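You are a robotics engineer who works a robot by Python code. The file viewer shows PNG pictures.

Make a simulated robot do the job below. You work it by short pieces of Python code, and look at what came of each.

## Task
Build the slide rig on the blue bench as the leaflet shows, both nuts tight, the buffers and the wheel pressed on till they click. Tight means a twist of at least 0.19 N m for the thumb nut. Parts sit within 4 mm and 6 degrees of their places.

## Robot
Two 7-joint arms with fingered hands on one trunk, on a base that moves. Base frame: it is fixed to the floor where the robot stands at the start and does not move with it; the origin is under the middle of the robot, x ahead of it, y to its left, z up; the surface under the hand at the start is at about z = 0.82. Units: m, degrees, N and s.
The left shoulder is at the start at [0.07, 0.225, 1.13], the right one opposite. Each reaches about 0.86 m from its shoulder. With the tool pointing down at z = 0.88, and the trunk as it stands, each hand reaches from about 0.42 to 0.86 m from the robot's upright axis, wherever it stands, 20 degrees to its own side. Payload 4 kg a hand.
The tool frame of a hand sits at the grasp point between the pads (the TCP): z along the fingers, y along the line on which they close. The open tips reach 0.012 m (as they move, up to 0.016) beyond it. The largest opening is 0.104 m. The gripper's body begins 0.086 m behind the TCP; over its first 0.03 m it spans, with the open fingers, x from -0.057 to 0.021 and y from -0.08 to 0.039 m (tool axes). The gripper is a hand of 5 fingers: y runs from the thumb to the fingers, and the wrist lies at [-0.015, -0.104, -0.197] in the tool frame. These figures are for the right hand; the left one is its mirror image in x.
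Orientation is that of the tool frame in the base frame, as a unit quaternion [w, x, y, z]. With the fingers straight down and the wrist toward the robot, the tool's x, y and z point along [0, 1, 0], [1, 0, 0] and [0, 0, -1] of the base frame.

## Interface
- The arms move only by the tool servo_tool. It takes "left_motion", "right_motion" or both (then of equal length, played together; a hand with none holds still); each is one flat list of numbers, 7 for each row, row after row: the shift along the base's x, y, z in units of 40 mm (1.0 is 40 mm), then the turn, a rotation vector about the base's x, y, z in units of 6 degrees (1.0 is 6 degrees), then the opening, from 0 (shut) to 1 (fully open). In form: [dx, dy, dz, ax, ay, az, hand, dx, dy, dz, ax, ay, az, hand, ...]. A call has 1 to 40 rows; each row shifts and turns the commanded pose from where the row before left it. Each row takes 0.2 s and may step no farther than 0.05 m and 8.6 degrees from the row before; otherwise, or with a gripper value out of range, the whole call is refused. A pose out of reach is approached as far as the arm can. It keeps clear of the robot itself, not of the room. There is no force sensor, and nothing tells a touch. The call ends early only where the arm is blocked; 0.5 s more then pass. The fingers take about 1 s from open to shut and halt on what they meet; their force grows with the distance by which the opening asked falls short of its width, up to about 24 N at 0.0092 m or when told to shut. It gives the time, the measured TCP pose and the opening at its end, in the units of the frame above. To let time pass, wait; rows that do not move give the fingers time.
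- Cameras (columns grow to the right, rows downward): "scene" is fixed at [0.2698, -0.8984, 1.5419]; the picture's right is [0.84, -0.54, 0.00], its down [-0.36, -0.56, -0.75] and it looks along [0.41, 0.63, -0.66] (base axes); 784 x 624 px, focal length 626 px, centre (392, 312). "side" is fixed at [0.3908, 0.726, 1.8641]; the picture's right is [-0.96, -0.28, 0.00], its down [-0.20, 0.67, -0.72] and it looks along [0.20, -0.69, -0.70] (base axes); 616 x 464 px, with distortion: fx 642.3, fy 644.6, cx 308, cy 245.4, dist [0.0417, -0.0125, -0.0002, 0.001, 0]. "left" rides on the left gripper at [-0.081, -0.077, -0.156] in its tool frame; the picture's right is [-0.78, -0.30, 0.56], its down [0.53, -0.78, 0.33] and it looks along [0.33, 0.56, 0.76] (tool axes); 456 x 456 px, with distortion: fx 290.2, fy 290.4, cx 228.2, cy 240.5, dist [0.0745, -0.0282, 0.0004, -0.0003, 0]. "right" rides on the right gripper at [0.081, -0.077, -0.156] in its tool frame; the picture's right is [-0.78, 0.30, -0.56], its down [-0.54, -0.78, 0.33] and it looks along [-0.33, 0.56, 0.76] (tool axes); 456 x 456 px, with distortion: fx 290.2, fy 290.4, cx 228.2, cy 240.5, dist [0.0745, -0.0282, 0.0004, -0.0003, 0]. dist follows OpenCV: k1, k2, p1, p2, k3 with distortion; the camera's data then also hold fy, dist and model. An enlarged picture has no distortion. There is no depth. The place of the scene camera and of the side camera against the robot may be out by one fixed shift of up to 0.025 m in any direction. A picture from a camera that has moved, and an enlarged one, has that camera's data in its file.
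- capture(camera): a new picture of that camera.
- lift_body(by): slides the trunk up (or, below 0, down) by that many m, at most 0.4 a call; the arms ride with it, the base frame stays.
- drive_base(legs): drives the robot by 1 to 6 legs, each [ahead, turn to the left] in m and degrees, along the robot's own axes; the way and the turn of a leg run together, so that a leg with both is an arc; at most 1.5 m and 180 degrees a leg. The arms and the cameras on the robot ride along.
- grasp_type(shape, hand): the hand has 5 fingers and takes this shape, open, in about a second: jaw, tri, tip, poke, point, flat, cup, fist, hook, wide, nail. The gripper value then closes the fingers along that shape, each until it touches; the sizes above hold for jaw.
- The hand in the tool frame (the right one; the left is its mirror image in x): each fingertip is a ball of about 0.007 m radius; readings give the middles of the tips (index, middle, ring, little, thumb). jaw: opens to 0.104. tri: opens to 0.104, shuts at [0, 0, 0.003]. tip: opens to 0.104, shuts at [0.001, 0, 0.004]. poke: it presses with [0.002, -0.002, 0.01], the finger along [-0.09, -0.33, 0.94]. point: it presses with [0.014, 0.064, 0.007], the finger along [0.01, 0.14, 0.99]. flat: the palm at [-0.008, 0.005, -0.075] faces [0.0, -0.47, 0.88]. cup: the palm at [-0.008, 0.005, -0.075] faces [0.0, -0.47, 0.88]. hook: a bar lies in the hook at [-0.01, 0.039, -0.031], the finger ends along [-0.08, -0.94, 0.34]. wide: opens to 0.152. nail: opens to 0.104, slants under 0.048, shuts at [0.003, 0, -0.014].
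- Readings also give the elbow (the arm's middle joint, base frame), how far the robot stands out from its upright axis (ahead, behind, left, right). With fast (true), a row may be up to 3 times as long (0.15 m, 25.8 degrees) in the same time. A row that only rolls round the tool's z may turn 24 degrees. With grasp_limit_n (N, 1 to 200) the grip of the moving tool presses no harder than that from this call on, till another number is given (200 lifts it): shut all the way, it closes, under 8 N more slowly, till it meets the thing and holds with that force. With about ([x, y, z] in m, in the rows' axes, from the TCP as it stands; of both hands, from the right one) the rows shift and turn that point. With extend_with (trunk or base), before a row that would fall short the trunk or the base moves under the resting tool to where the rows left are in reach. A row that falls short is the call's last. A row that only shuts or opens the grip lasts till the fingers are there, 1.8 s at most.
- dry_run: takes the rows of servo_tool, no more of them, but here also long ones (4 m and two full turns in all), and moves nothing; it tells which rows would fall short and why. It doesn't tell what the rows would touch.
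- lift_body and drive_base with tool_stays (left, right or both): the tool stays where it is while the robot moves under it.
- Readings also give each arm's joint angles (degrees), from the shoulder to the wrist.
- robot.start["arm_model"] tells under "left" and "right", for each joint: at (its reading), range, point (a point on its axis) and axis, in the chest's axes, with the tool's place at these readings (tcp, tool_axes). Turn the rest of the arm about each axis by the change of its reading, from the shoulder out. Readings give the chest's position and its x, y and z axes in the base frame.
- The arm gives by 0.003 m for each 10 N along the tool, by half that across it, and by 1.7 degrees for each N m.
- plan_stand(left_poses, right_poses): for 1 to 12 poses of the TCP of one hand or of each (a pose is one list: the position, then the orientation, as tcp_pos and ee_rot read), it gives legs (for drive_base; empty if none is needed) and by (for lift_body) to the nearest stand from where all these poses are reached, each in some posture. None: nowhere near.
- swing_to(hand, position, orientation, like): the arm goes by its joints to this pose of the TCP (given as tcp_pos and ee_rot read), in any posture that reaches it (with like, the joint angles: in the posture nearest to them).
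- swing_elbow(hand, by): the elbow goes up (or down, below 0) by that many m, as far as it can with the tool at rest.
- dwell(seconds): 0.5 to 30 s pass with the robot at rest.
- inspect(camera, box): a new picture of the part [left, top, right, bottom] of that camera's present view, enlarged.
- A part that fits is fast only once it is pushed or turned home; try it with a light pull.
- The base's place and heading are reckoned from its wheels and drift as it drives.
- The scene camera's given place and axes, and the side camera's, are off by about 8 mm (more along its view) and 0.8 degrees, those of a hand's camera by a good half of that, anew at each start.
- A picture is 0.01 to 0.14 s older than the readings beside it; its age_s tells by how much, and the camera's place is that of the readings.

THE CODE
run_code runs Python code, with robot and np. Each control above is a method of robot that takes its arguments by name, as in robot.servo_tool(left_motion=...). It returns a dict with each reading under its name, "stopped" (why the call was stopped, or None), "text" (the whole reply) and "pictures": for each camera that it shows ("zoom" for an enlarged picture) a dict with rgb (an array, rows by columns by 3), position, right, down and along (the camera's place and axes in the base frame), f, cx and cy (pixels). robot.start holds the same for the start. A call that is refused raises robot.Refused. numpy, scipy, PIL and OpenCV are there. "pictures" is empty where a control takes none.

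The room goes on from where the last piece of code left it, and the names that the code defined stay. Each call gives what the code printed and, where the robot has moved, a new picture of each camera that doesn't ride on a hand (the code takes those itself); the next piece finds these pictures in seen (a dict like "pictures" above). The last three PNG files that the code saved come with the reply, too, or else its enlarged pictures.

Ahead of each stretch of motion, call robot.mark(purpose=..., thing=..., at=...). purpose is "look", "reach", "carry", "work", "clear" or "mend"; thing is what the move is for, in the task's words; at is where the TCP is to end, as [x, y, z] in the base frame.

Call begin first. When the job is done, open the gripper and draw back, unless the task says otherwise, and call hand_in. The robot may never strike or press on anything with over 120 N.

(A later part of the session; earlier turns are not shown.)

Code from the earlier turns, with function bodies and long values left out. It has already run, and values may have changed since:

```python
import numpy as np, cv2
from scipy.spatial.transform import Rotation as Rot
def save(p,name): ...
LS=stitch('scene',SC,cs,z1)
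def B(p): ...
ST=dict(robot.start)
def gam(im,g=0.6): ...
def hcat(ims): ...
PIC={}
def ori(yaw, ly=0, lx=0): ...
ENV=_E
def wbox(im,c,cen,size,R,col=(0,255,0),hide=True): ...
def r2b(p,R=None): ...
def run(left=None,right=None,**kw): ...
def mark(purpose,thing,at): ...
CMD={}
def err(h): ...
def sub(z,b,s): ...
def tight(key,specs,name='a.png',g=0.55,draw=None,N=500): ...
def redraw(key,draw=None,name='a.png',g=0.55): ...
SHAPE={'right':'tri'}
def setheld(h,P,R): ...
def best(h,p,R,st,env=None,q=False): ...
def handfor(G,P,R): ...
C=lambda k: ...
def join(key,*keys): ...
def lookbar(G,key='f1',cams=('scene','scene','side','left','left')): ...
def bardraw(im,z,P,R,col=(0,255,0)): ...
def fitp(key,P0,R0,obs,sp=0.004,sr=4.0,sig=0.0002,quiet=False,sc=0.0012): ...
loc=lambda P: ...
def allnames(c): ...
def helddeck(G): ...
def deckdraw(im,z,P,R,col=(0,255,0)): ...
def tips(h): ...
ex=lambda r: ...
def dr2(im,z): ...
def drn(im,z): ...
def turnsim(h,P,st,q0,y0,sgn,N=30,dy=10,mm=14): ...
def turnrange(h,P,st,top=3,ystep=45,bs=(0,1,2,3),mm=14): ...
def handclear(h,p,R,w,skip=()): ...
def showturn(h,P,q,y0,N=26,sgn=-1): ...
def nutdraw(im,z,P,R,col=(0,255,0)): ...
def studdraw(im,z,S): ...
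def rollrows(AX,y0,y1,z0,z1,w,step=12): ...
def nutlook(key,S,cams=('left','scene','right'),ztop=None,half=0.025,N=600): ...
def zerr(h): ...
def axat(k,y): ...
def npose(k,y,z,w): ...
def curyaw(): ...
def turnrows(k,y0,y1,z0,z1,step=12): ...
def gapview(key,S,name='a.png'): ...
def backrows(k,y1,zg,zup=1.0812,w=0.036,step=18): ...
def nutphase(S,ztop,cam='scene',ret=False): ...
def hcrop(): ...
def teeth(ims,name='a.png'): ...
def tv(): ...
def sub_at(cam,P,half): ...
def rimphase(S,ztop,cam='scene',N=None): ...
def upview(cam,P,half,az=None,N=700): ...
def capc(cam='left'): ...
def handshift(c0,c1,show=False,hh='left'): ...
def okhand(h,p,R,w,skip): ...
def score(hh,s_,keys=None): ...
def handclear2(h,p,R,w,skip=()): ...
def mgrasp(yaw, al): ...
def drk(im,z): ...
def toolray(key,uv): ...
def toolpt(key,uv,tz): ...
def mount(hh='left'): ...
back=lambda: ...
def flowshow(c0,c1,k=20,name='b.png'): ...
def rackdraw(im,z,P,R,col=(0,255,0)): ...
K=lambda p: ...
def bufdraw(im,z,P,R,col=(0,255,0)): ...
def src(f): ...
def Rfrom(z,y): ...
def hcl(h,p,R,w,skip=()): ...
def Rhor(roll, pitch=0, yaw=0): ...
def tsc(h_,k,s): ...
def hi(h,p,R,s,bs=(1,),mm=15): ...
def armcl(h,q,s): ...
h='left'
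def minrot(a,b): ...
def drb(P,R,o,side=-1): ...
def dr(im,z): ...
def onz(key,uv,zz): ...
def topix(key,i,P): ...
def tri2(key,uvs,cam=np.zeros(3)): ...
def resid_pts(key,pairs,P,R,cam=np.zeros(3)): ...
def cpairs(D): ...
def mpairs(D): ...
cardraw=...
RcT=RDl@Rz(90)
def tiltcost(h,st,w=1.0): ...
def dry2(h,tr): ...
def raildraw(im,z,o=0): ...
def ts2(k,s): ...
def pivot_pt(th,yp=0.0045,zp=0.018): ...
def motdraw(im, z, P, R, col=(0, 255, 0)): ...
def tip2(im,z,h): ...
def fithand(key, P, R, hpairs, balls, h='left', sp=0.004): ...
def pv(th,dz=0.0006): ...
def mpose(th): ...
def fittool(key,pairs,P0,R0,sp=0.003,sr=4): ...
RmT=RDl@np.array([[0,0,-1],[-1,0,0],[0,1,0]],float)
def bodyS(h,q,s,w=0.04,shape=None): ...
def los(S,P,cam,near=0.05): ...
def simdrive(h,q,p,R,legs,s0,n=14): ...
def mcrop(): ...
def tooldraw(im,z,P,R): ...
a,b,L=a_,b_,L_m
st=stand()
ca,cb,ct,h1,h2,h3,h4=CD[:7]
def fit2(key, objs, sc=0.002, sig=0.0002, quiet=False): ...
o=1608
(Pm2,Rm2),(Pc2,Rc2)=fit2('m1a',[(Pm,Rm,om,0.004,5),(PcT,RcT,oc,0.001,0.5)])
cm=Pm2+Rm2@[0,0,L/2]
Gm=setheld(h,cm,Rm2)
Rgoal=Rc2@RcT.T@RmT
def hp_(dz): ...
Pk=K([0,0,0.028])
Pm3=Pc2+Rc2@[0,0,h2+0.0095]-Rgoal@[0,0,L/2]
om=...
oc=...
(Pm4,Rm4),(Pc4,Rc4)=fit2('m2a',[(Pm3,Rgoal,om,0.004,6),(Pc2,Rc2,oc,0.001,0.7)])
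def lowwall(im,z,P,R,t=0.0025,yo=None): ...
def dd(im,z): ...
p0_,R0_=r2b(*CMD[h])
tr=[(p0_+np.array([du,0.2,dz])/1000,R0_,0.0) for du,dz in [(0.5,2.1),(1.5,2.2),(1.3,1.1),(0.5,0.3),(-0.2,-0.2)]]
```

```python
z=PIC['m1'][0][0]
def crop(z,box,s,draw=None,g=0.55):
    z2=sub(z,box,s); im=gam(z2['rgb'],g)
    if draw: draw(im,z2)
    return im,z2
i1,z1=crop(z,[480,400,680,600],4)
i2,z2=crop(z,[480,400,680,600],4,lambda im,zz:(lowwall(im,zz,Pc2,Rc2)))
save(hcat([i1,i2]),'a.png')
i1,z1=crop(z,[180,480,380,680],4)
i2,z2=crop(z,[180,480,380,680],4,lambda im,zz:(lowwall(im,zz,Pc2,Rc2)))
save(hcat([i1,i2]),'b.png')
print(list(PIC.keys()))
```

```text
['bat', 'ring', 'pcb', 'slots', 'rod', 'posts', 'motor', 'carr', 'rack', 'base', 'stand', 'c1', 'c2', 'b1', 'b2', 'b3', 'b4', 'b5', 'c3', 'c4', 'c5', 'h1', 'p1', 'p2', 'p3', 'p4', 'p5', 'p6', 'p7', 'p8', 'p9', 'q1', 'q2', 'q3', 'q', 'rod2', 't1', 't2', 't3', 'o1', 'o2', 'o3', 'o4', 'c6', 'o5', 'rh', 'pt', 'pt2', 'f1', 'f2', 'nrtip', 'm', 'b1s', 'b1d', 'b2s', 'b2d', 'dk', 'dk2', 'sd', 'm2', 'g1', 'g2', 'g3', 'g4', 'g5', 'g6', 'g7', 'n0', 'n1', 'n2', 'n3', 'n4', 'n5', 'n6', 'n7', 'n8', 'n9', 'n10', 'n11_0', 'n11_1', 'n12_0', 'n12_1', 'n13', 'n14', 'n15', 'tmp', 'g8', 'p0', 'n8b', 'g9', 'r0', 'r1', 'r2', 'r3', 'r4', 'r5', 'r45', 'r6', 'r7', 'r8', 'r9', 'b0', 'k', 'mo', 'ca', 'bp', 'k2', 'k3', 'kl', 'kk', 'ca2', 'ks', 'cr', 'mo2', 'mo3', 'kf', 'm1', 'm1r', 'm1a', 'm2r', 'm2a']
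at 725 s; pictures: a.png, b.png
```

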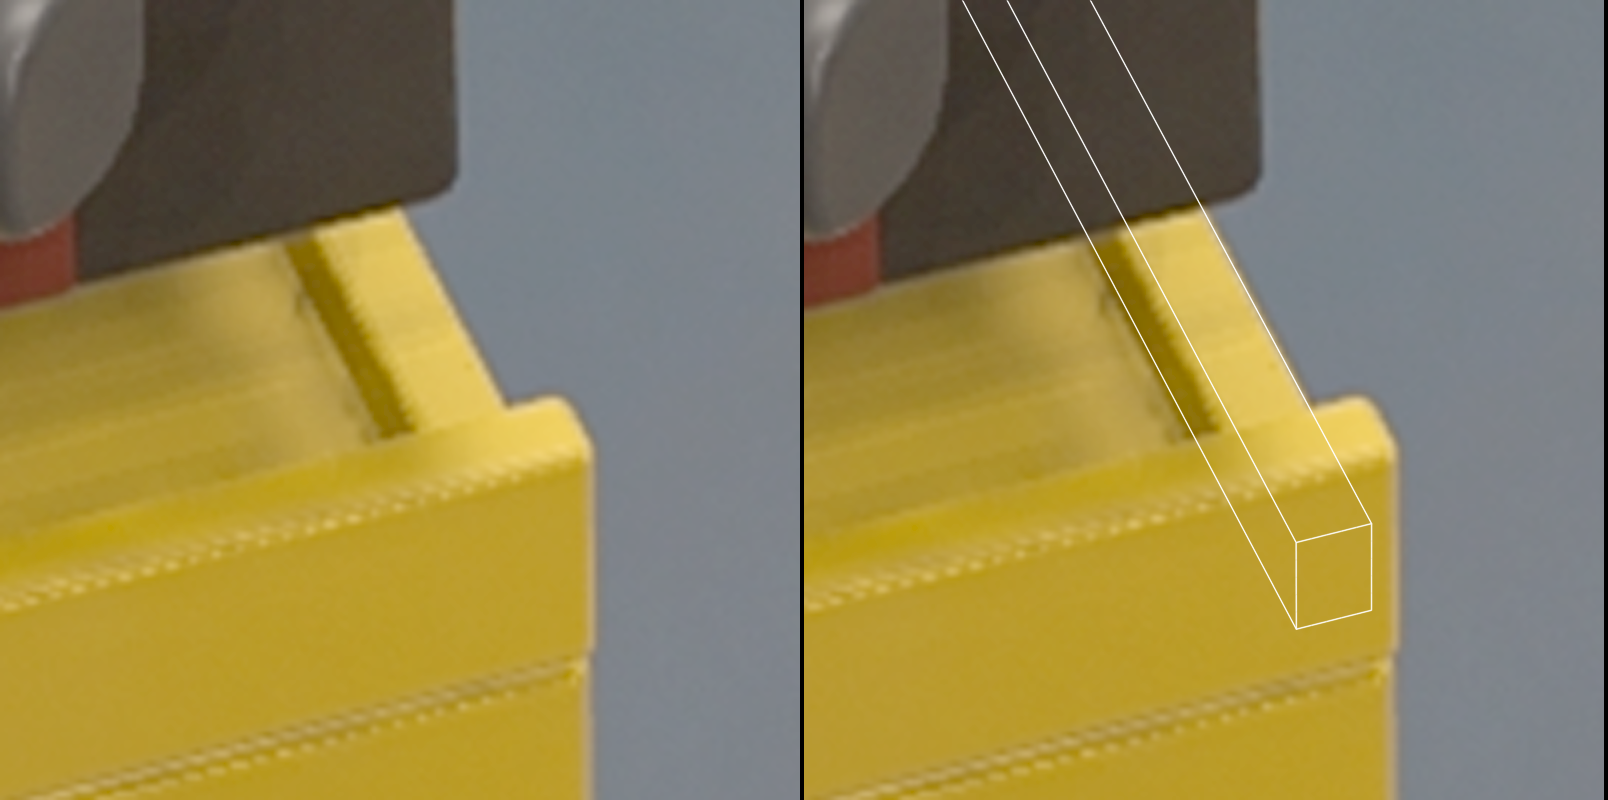

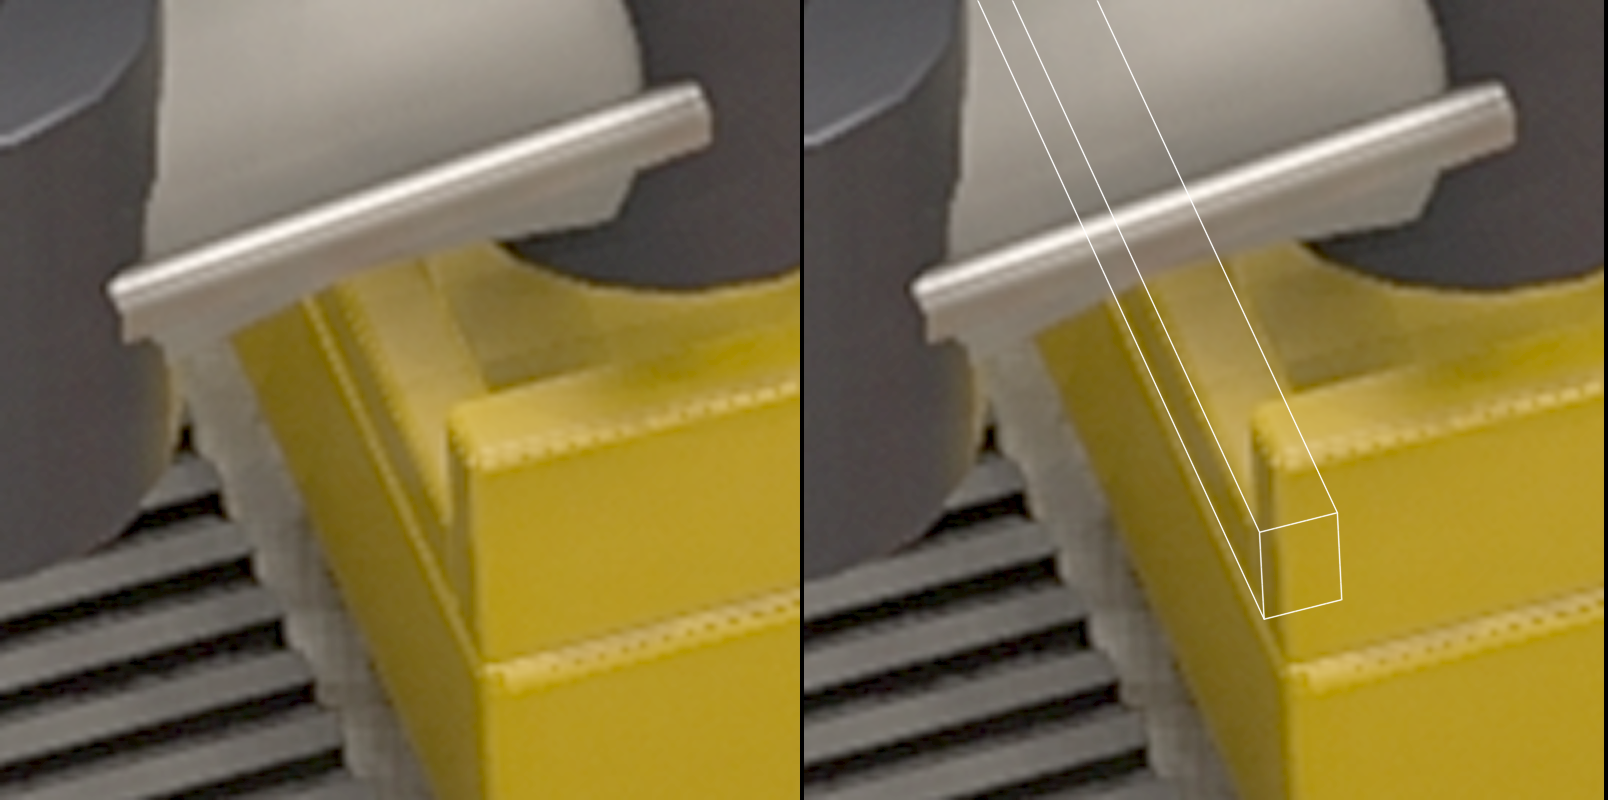

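```python
tr=[(p0_+np.array([du,0.0,dz])/1000,R0_,0.0) for du,dz in [(1.2,2.8),(2.5,2.9),(2.6,2.0),(2.3,0.6)]]
mark('carry','motor',tr[-1][0])
run(left=tr); err(h)
tight('m2',[('scene',Pk,0.045),('left',Pk,0.045)],name='a.png',N=800)
redraw('m2',lambda im,z:(motdraw(im,z,Pm3-fit2.cam[z['cam']],Rgoal),cardraw(im,z,Pc2-fit2.cam[z['cam']],Rc2,(255,0,255))),name='c.png')
```

```text
left t=726.3 tcp [ 0.6017 -0.3254  1.0956] err mm [0.  0.1 0.3] deg [ 0.    0.09 -0.02] w 0.0338 q [81.7, 9.3, -114.4, 103.3, -9.7, -81.9, 30.7] el [0.552 0.032 1.269]
left reading-cmd (bench axes) [[0.0, 0.1, 0.3], [0.2, 0.4, 1.8], [0.4, -0.7, 0.4]] mean [ 0.2 -0.1  0.8]
at 726 s; pictures: scene, side, a.png, c.png
```

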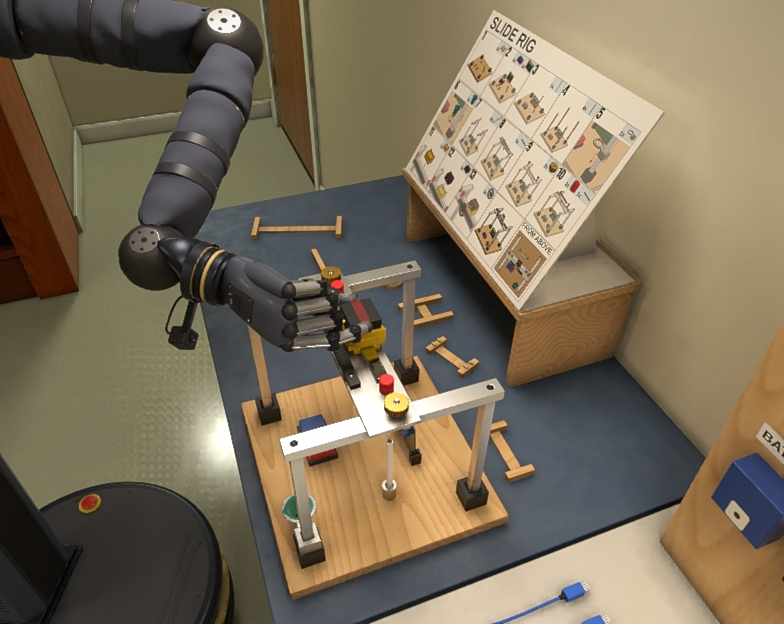

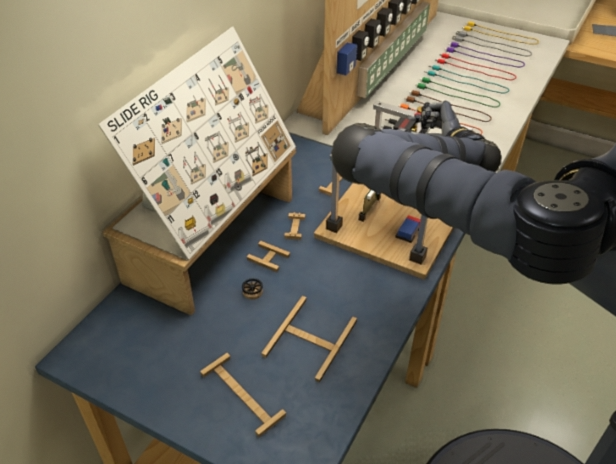

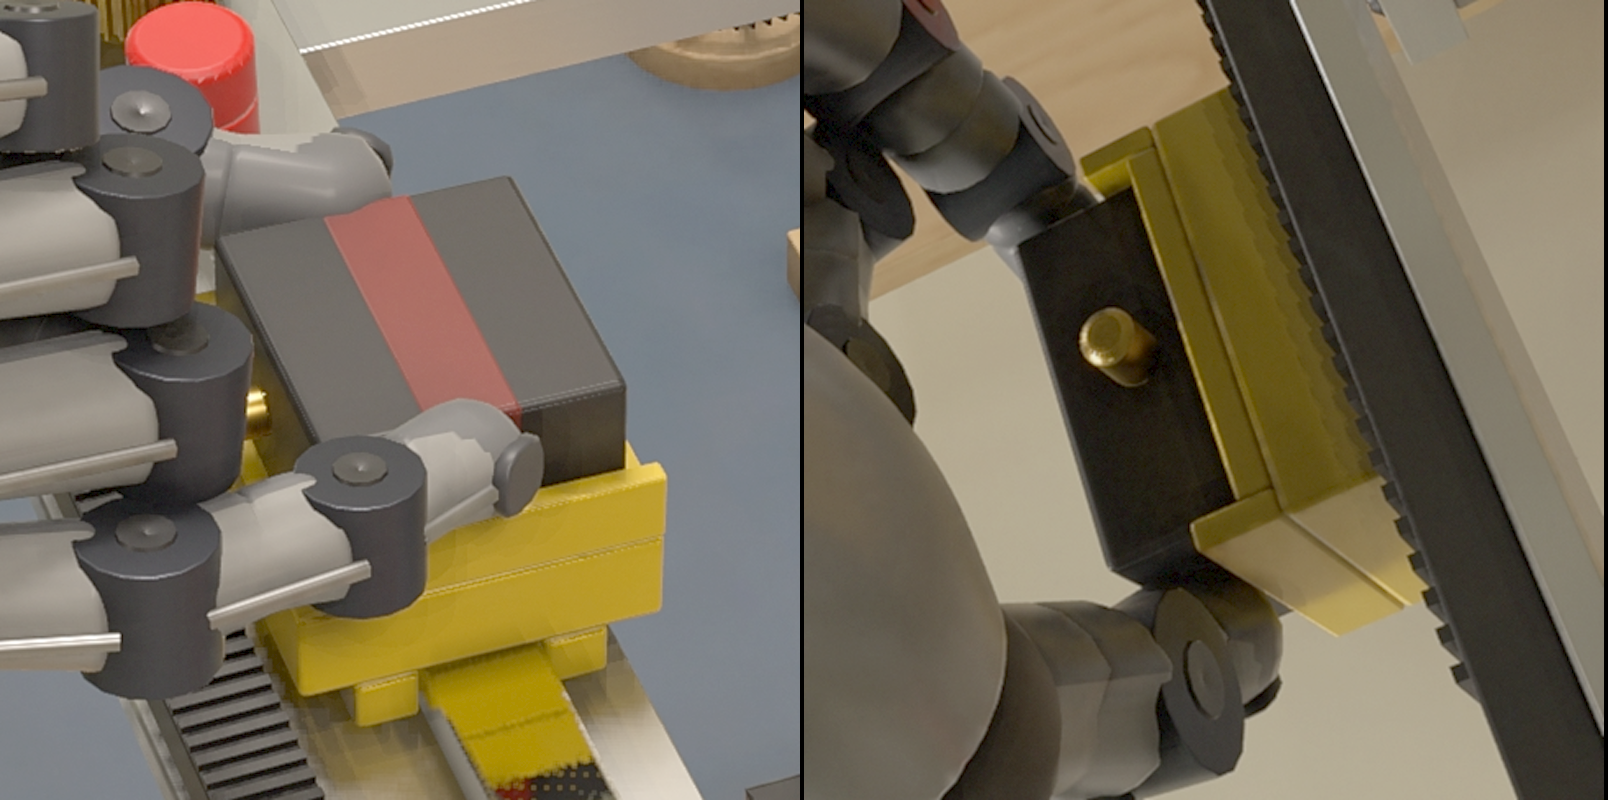

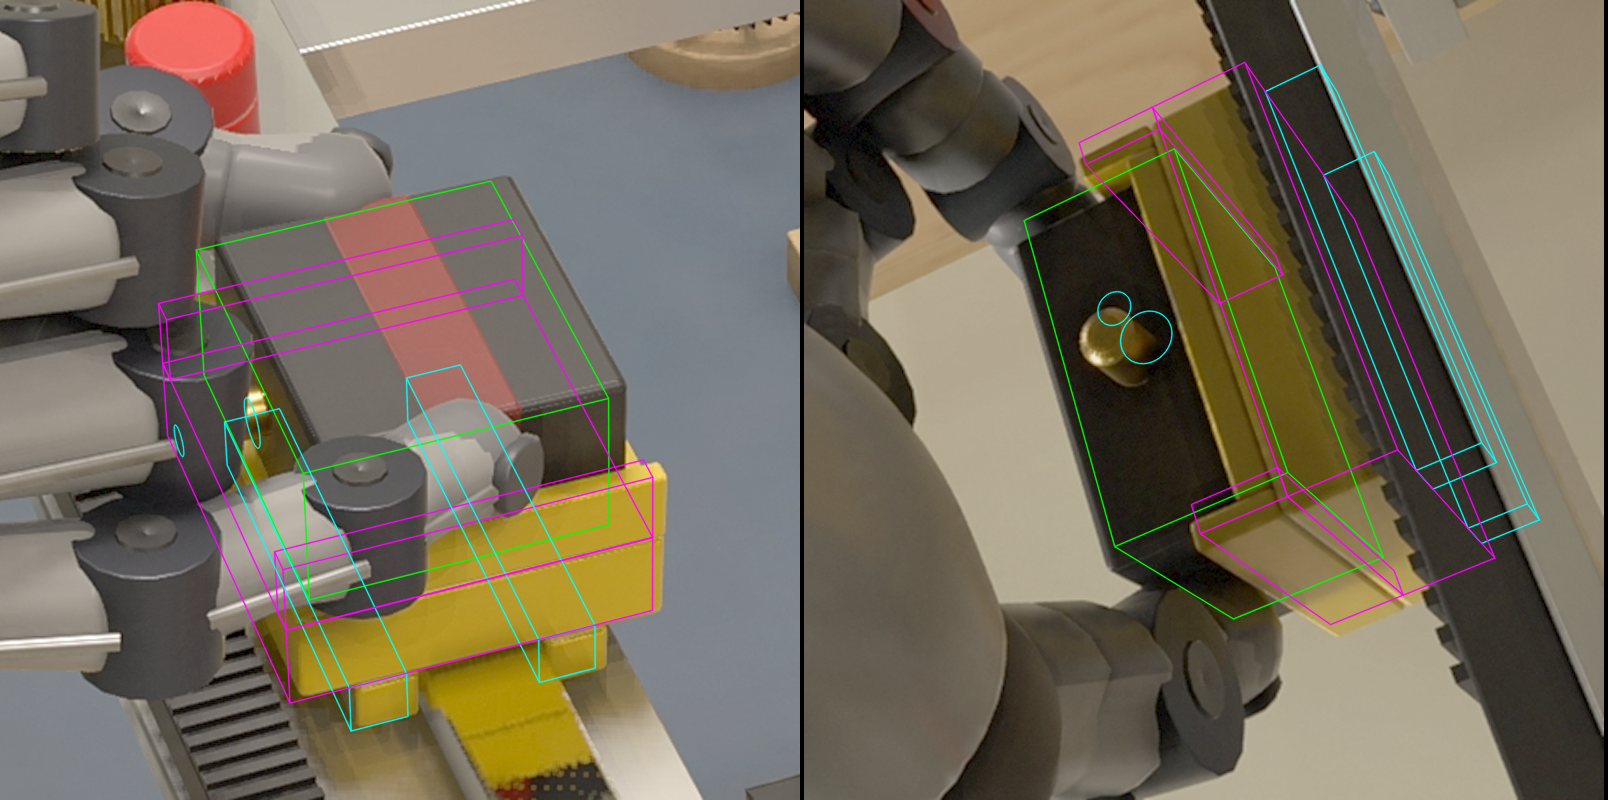

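```python
tr=[(p0_+np.array([du,0.0,dz])/1000,R0_,0.0) for du,dz in [(1.2,0.0),(0.1,-0.6)]]
mark('carry','motor',tr[-1][0])
run(left=tr); err(h)
tight('m2',[('scene',Pk,0.045),('left',Pk,0.045)],name='a.png',N=800)
tight('m2r',[('right',Pk,0.05)],name='b.png',N=700)
redraw('m2',lambda im,z:(motdraw(im,z,Pm3-fit2.cam[z['cam']],Rgoal),cardraw(im,z,Pc2-fit2.cam[z['cam']],Rc2,(255,0,255))),name='c.png')
```

```text
left t=726.9 tcp [ 0.5986 -0.3265  1.095 ] err mm [-0.8 -1.   0.9] deg [ 0.01  0.02 -0.03] w 0.0338 q [81.5, 9.2, -114.4, 103.4, -9.9, -82.3, 30.7] el [0.553 0.03  1.27 ]
left reading-cmd (bench axes) [[-0.8, -1.0, 0.9], [0.8, -0.0, 0.7], [1.3, -0.3, 1.2]] mean [ 0.4 -0.4  0.9]
at 727 s; pictures: scene, side, a.png, b.png, c.png
```

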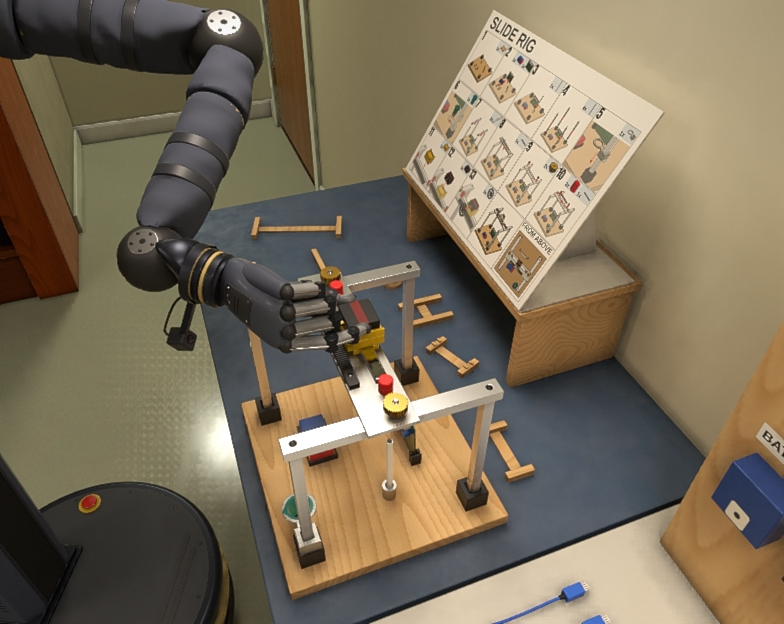

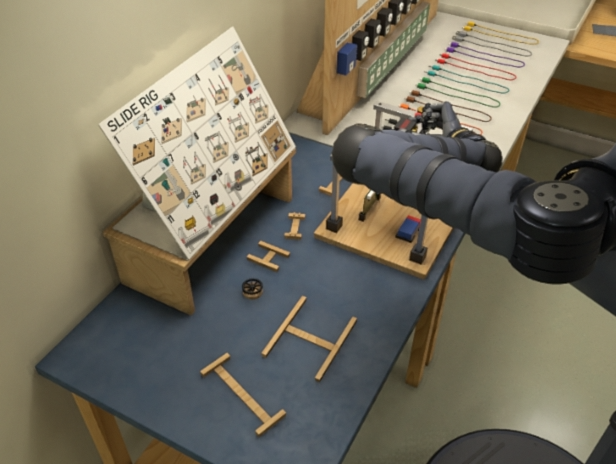

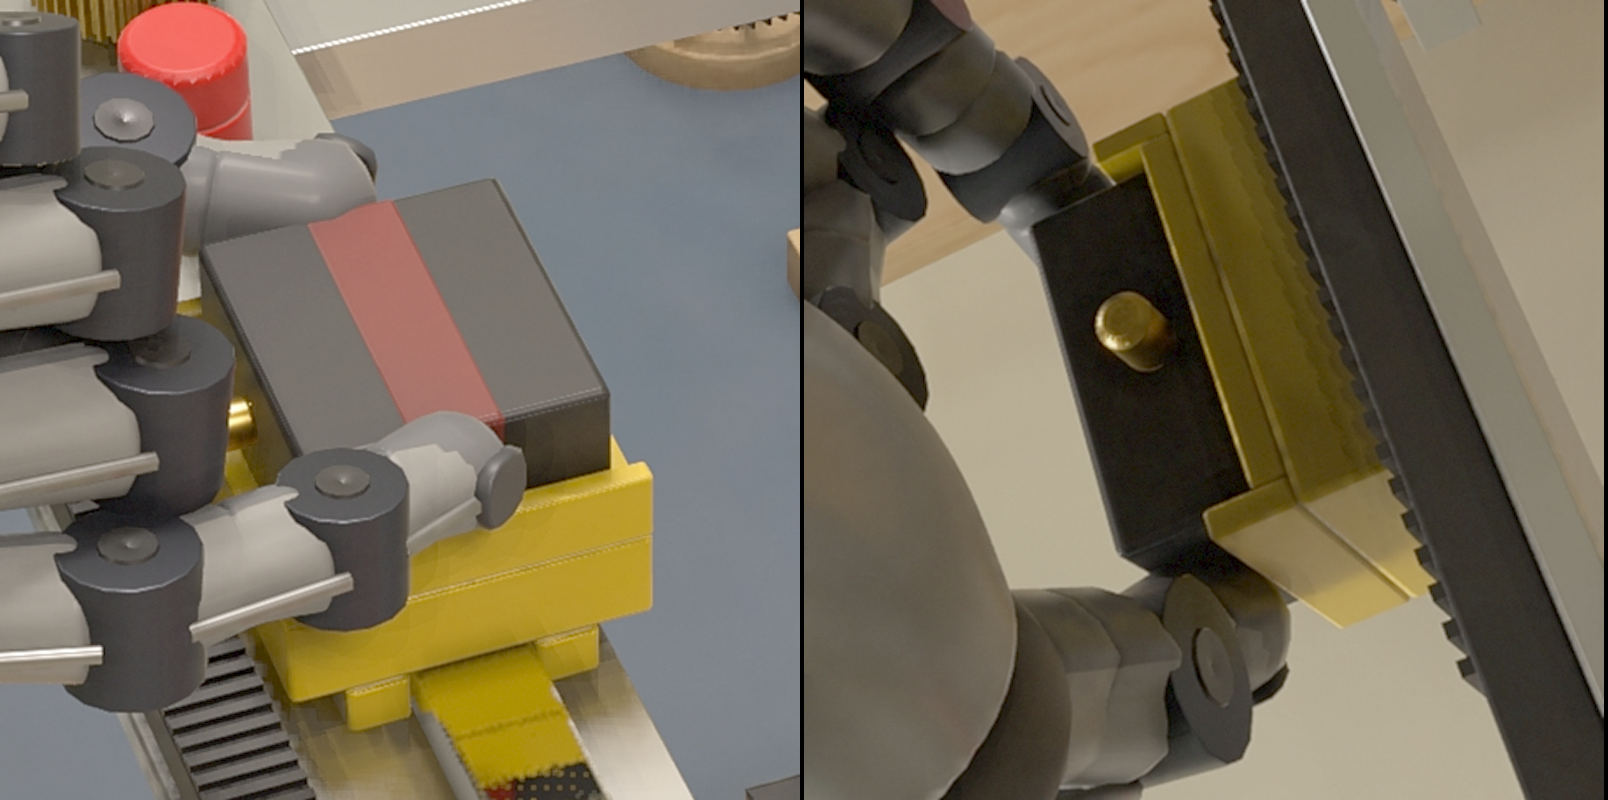

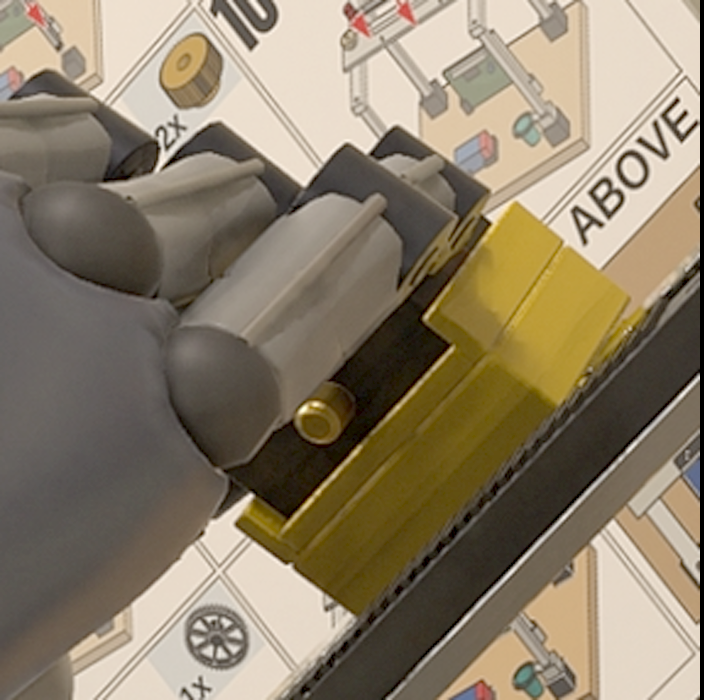

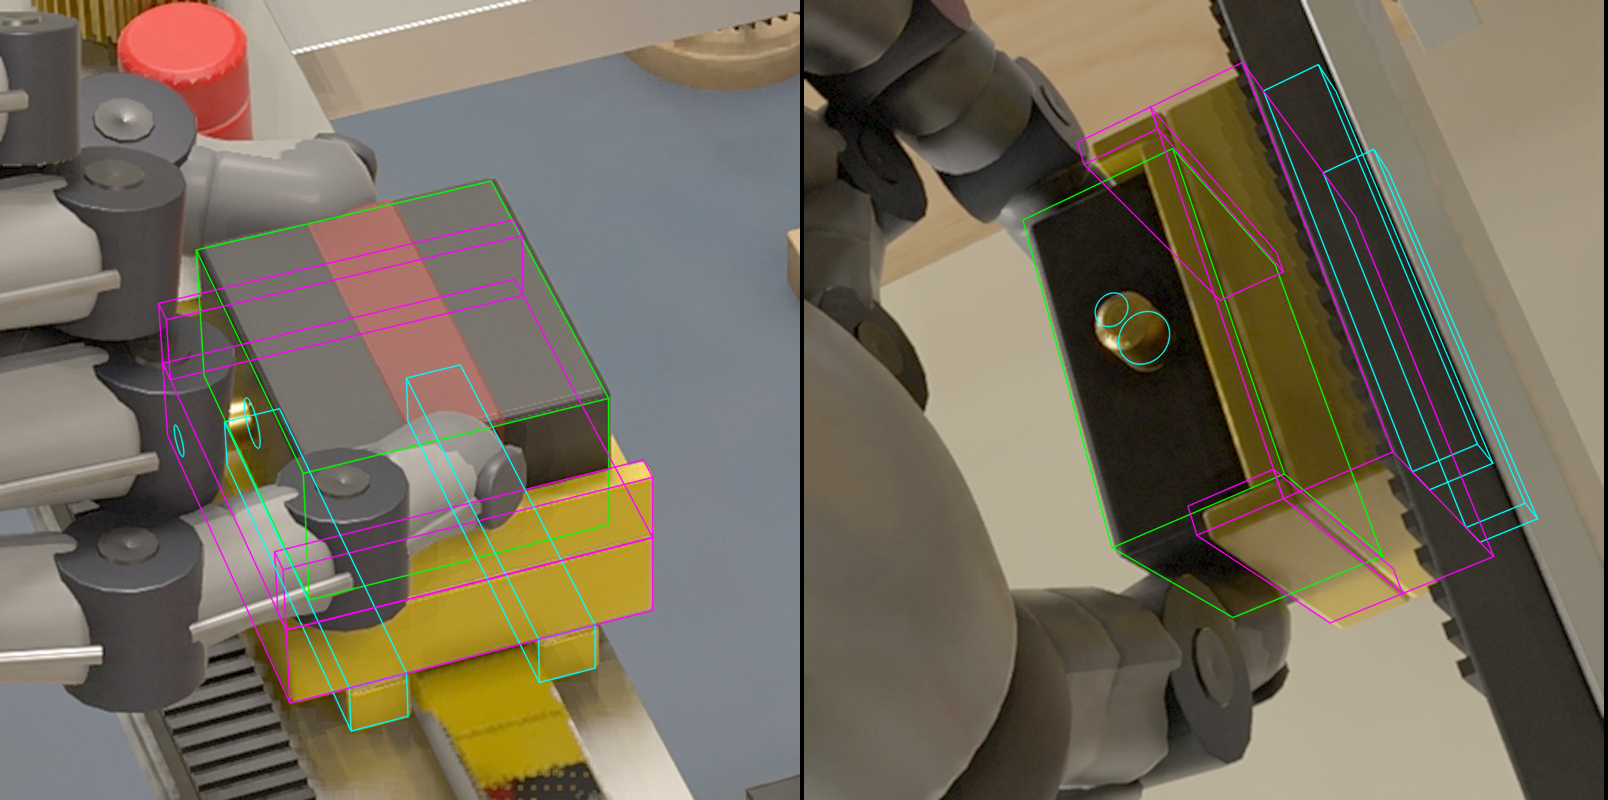

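```python
Pw0=np.array([0.784,0.035,0.838])
print(C('wheel'),ENV['wheel'],ENV['wsock'])
tight('w0',[('side',Pw0,0.04),('scene',Pw0,0.04)],name='a.png',N=800)
print(type(LS),getattr(LS,'shape',None))
z=robot.inspect(camera='scene',box=[440,170,510,240])['pictures']['zoom']; i1=cv2.resize(gam(z['rgb'],0.8),(800,800),interpolation=cv2.INTER_CUBIC)
z=robot.inspect(camera='side',box=[215,155,265,205])['pictures']['zoom']; i2=cv2.resize(gam(z['rgb'],0.8),(800,800),interpolation=cv2.INTER_CUBIC)
save(hcat([i1,i2]),'b.png')
save(LS,'c.png')
```

```text
[0.7833 0.0348 0.8431] (array([0.7837, 0.035 , 0.833 ]), array([0.023 , 0.023 , 0.0105]), array([[1., 0., 0.],
       [0., 1., 0.],
       [0., 0., 1.]])) (array([ 0.6151, -0.396 ,  0.852 ]), array([0.009, 0.009, 0.012]), array([[1., 0., 0.],
       [0., 1., 0.],
       [0., 0., 1.]]))
<class 'numpy.ndarray'> (1500, 2000, 3)
at 727 s; pictures: a.png, b.png, c.png
```

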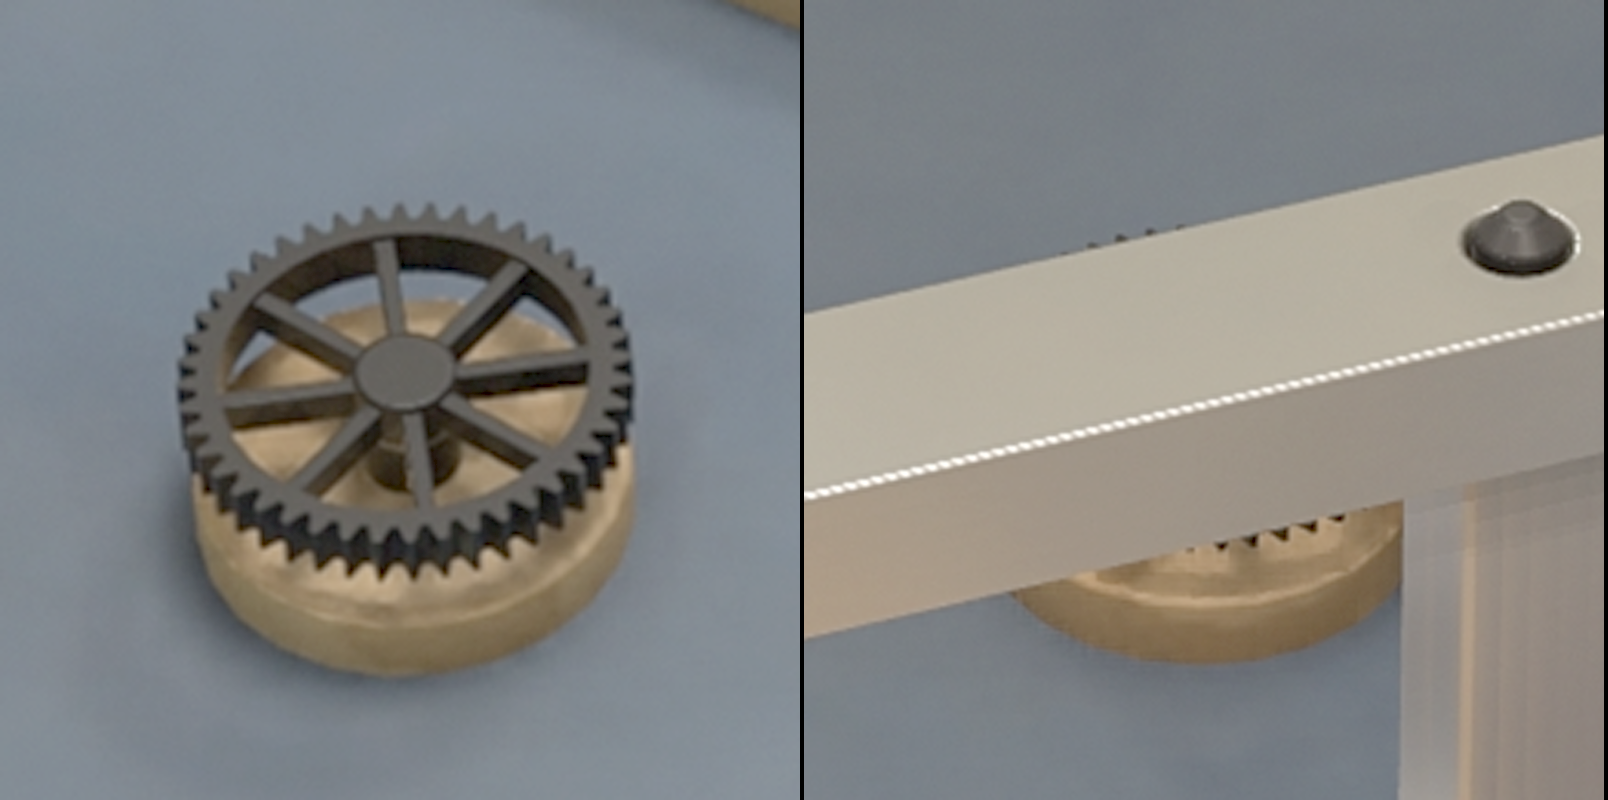

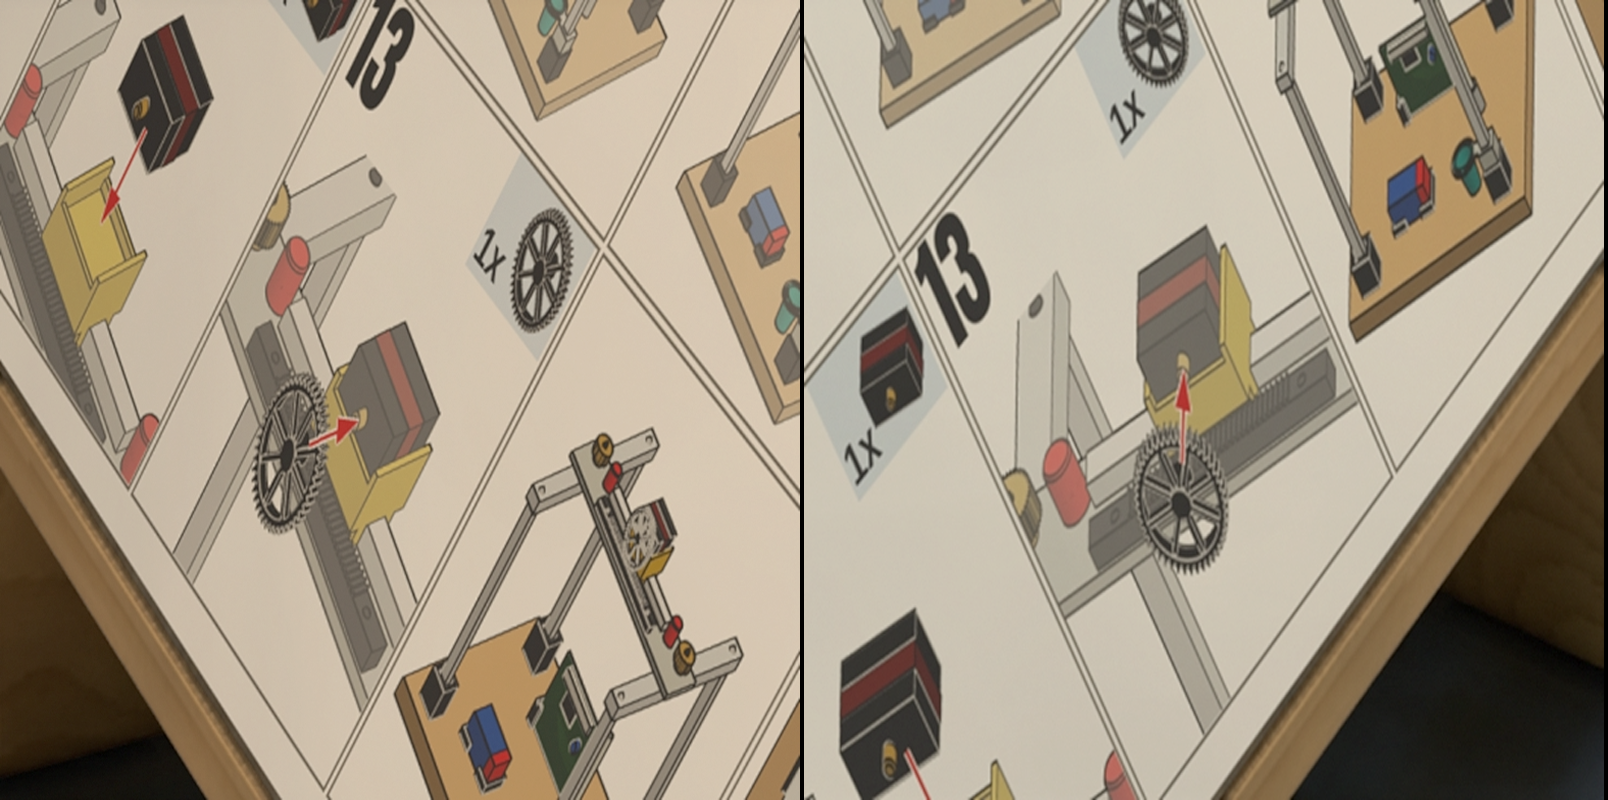

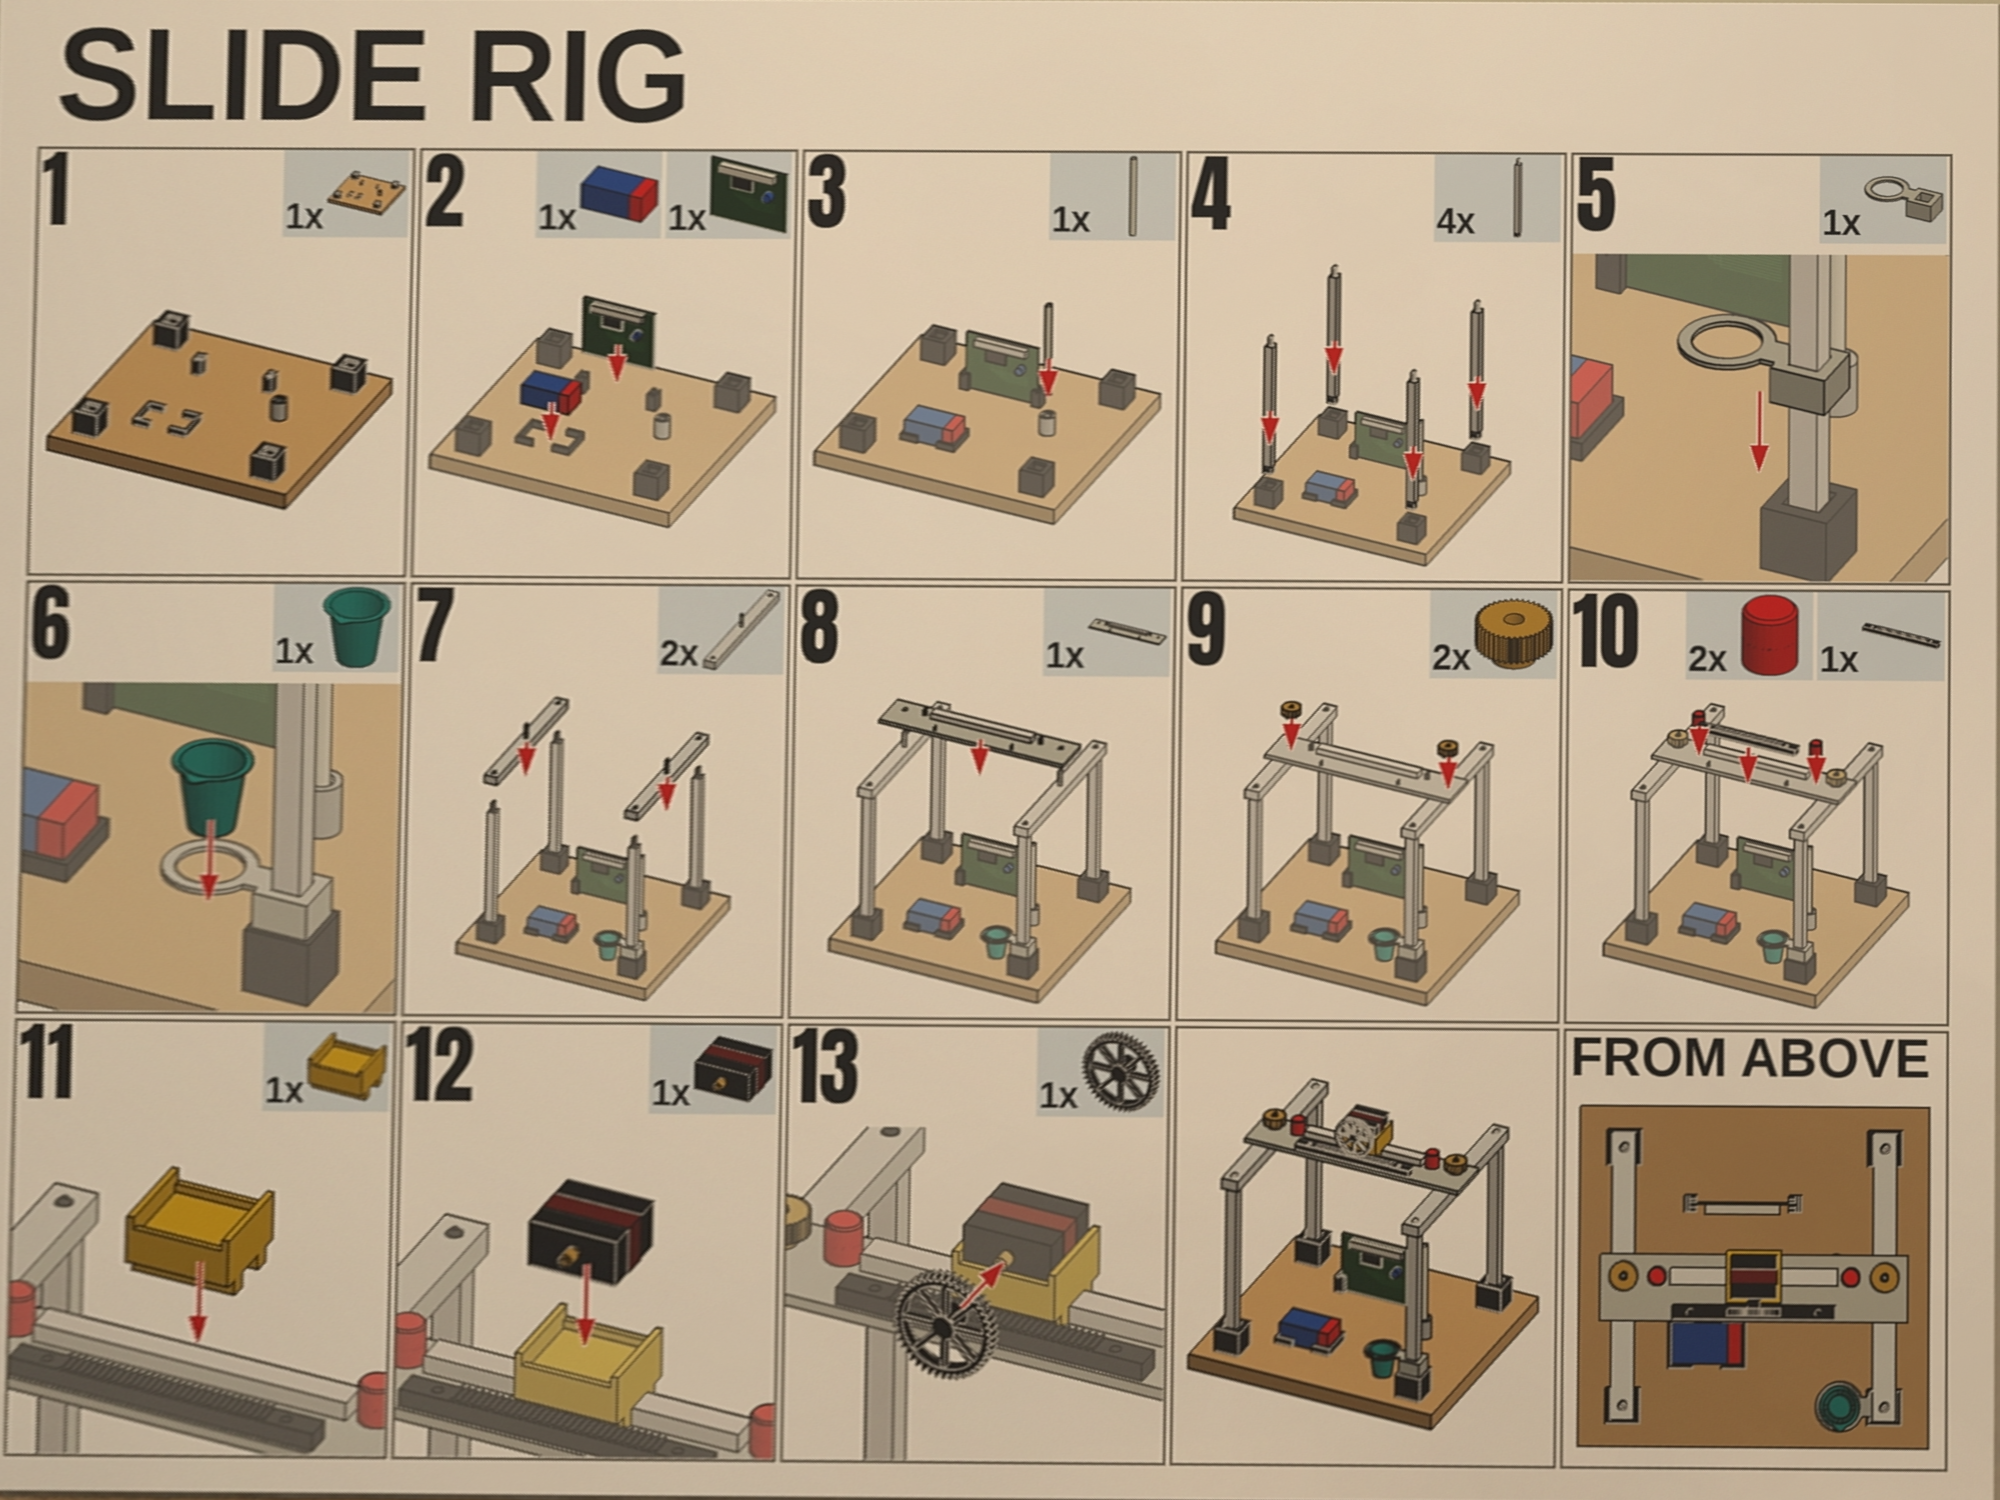

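```python
pr_,Rr_=r2b(*CMD['right'])
tp=np.array([r2b(t) for t in tips('right')]); print(((tp-pr_)@Rr_*1000).round(1),ST['right_grip_width'])
ENV['motor']=(Pm3+Rgoal@[0,0,L/2],np.array([a,b,L/2]),Rgoal); ENV['shaft']=(Pm3+Rgoal@[0,0,L+0.00425],np.array([0.003,0.003,0.00425]),Rgoal)
SHAPE['left']='tri'
Pw=np.array([0.7833,0.0348,0.840])
for yaw in range(-90,61,15):
    R=ori(yaw); p=Pw+[0,0,0.003]
    print(yaw,handclear2(h,p,R,0.06,('wheel',)),handclear2(h,p+[-0.03,0,0.07],R,0.104,('wheel',)),best(h,p,R,st,q=True))
print(list(ENV.keys()))
```

```text
[[  8.5  23.    3.1]
 [ -8.   21.7   3. ]
 [-24.9  -8.1 -55.3]
 [-36.  -10.2 -61.2]
 [  0.1 -25.9   2.6]] 0.0343
-90 11:shelf 40:shelf (np.float64(0.65), array([ 71.,  10., 129.,  32., 106.,  73.,  55.]), array([0.55, 0.08, 1.21]), np.float64(-120.0), np.int64(0))
-75 18:shelf 34:shelf (np.float64(1.1), array([ 42.,   6.,  47.,  47.,  11., -83., -93.]), array([0.47, 0.08, 1.1 ]), np.float64(-30.0), np.int64(1))
-60 21:shelf 33:shelf (np.float64(1.55), array([ 28.,  17.,  12.,  58.,  40., -70., -61.]), array([0.43, 0.16, 1.06]), np.float64(10.0), np.int64(1))
-45 23:shelf 34:shelf (np.float64(1.99), array([ 23.,  28.,  -9.,  66.,  47., -55., -31.]), array([0.43, 0.22, 1.07]), np.float64(35.0), np.int64(1))
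-30 25:shelf 32:shelf (np.float64(2.35), array([ 25.,  38., -29.,  72.,  41., -46.,   5.]), array([0.44, 0.26, 1.1 ]), np.float64(55.0), np.int64(1))
-15 31:shelf 29:shelf (np.float64(2.62), array([ 32.,  44., -48.,  75.,  30., -45.,  42.]), array([0.46, 0.27, 1.13]), np.float64(70.0), np.int64(1))
0 39:shelf 29:shelf (np.float64(2.63), array([ 50.,  47., -79.,  76.,  27., -49.,  78.]), array([0.5 , 0.27, 1.18]), np.float64(90.0), np.int64(1))
15 39:shelf 29:shelf (np.float64(2.27), array([ 57.,  44., -89.,  74.,  29., -58.,  96.]), array([0.52, 0.24, 1.19]), np.float64(95.0), np.int64(1))
30 40:shelf 33:shelf (np.float64(1.96), array([ 62.,  40., -98.,  70.,  36., -66., 110.]), array([0.54, 0.21, 1.2 ]), np.float64(100.0), np.int64(1))
45 42:stickL 40:shelf (np.float64(1.67), array([ 64.,  35., -99.,  64.,  42., -73., 119.]), array([0.54, 0.19, 1.2 ]), np.float64(100.0), np.int64(1))
60 18:shelf 50:shelf (np.float64(1.52), array([  67.,   29., -105.,   56.,   53.,  -77.,  128.]), array([0.55, 0.15, 1.21]), np.float64(105.0), np.int64(1))
['bench', 'wall', 'board', 'sockNL', 'sockFL', 'sockNR', 'sockFR', 'shelf', 'legL', 'legR', 'leaflet', 'prop', 'panel', 'gusset', 'panelstuff', 'holder', 'slotL', 'slotR', 'wsock', 'wheel', 'battery', 'stickR', 'stickL', 'pcbR', 'cradle-1', 'cradle1', 'tubeR', 'PFL', 'PFR', 'PNL', 'PNR', 'ringR', 'hstick', 'cupR', 'barR', 'studR', 'barL', 'studL', 'deck', 'rail', 'nutL', 'nutR', 'rackR', 'bufR', 'bufL', 'carrR', 'motor', 'shaft']
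at 727 s; pictures: none, as the robot has not moved
```

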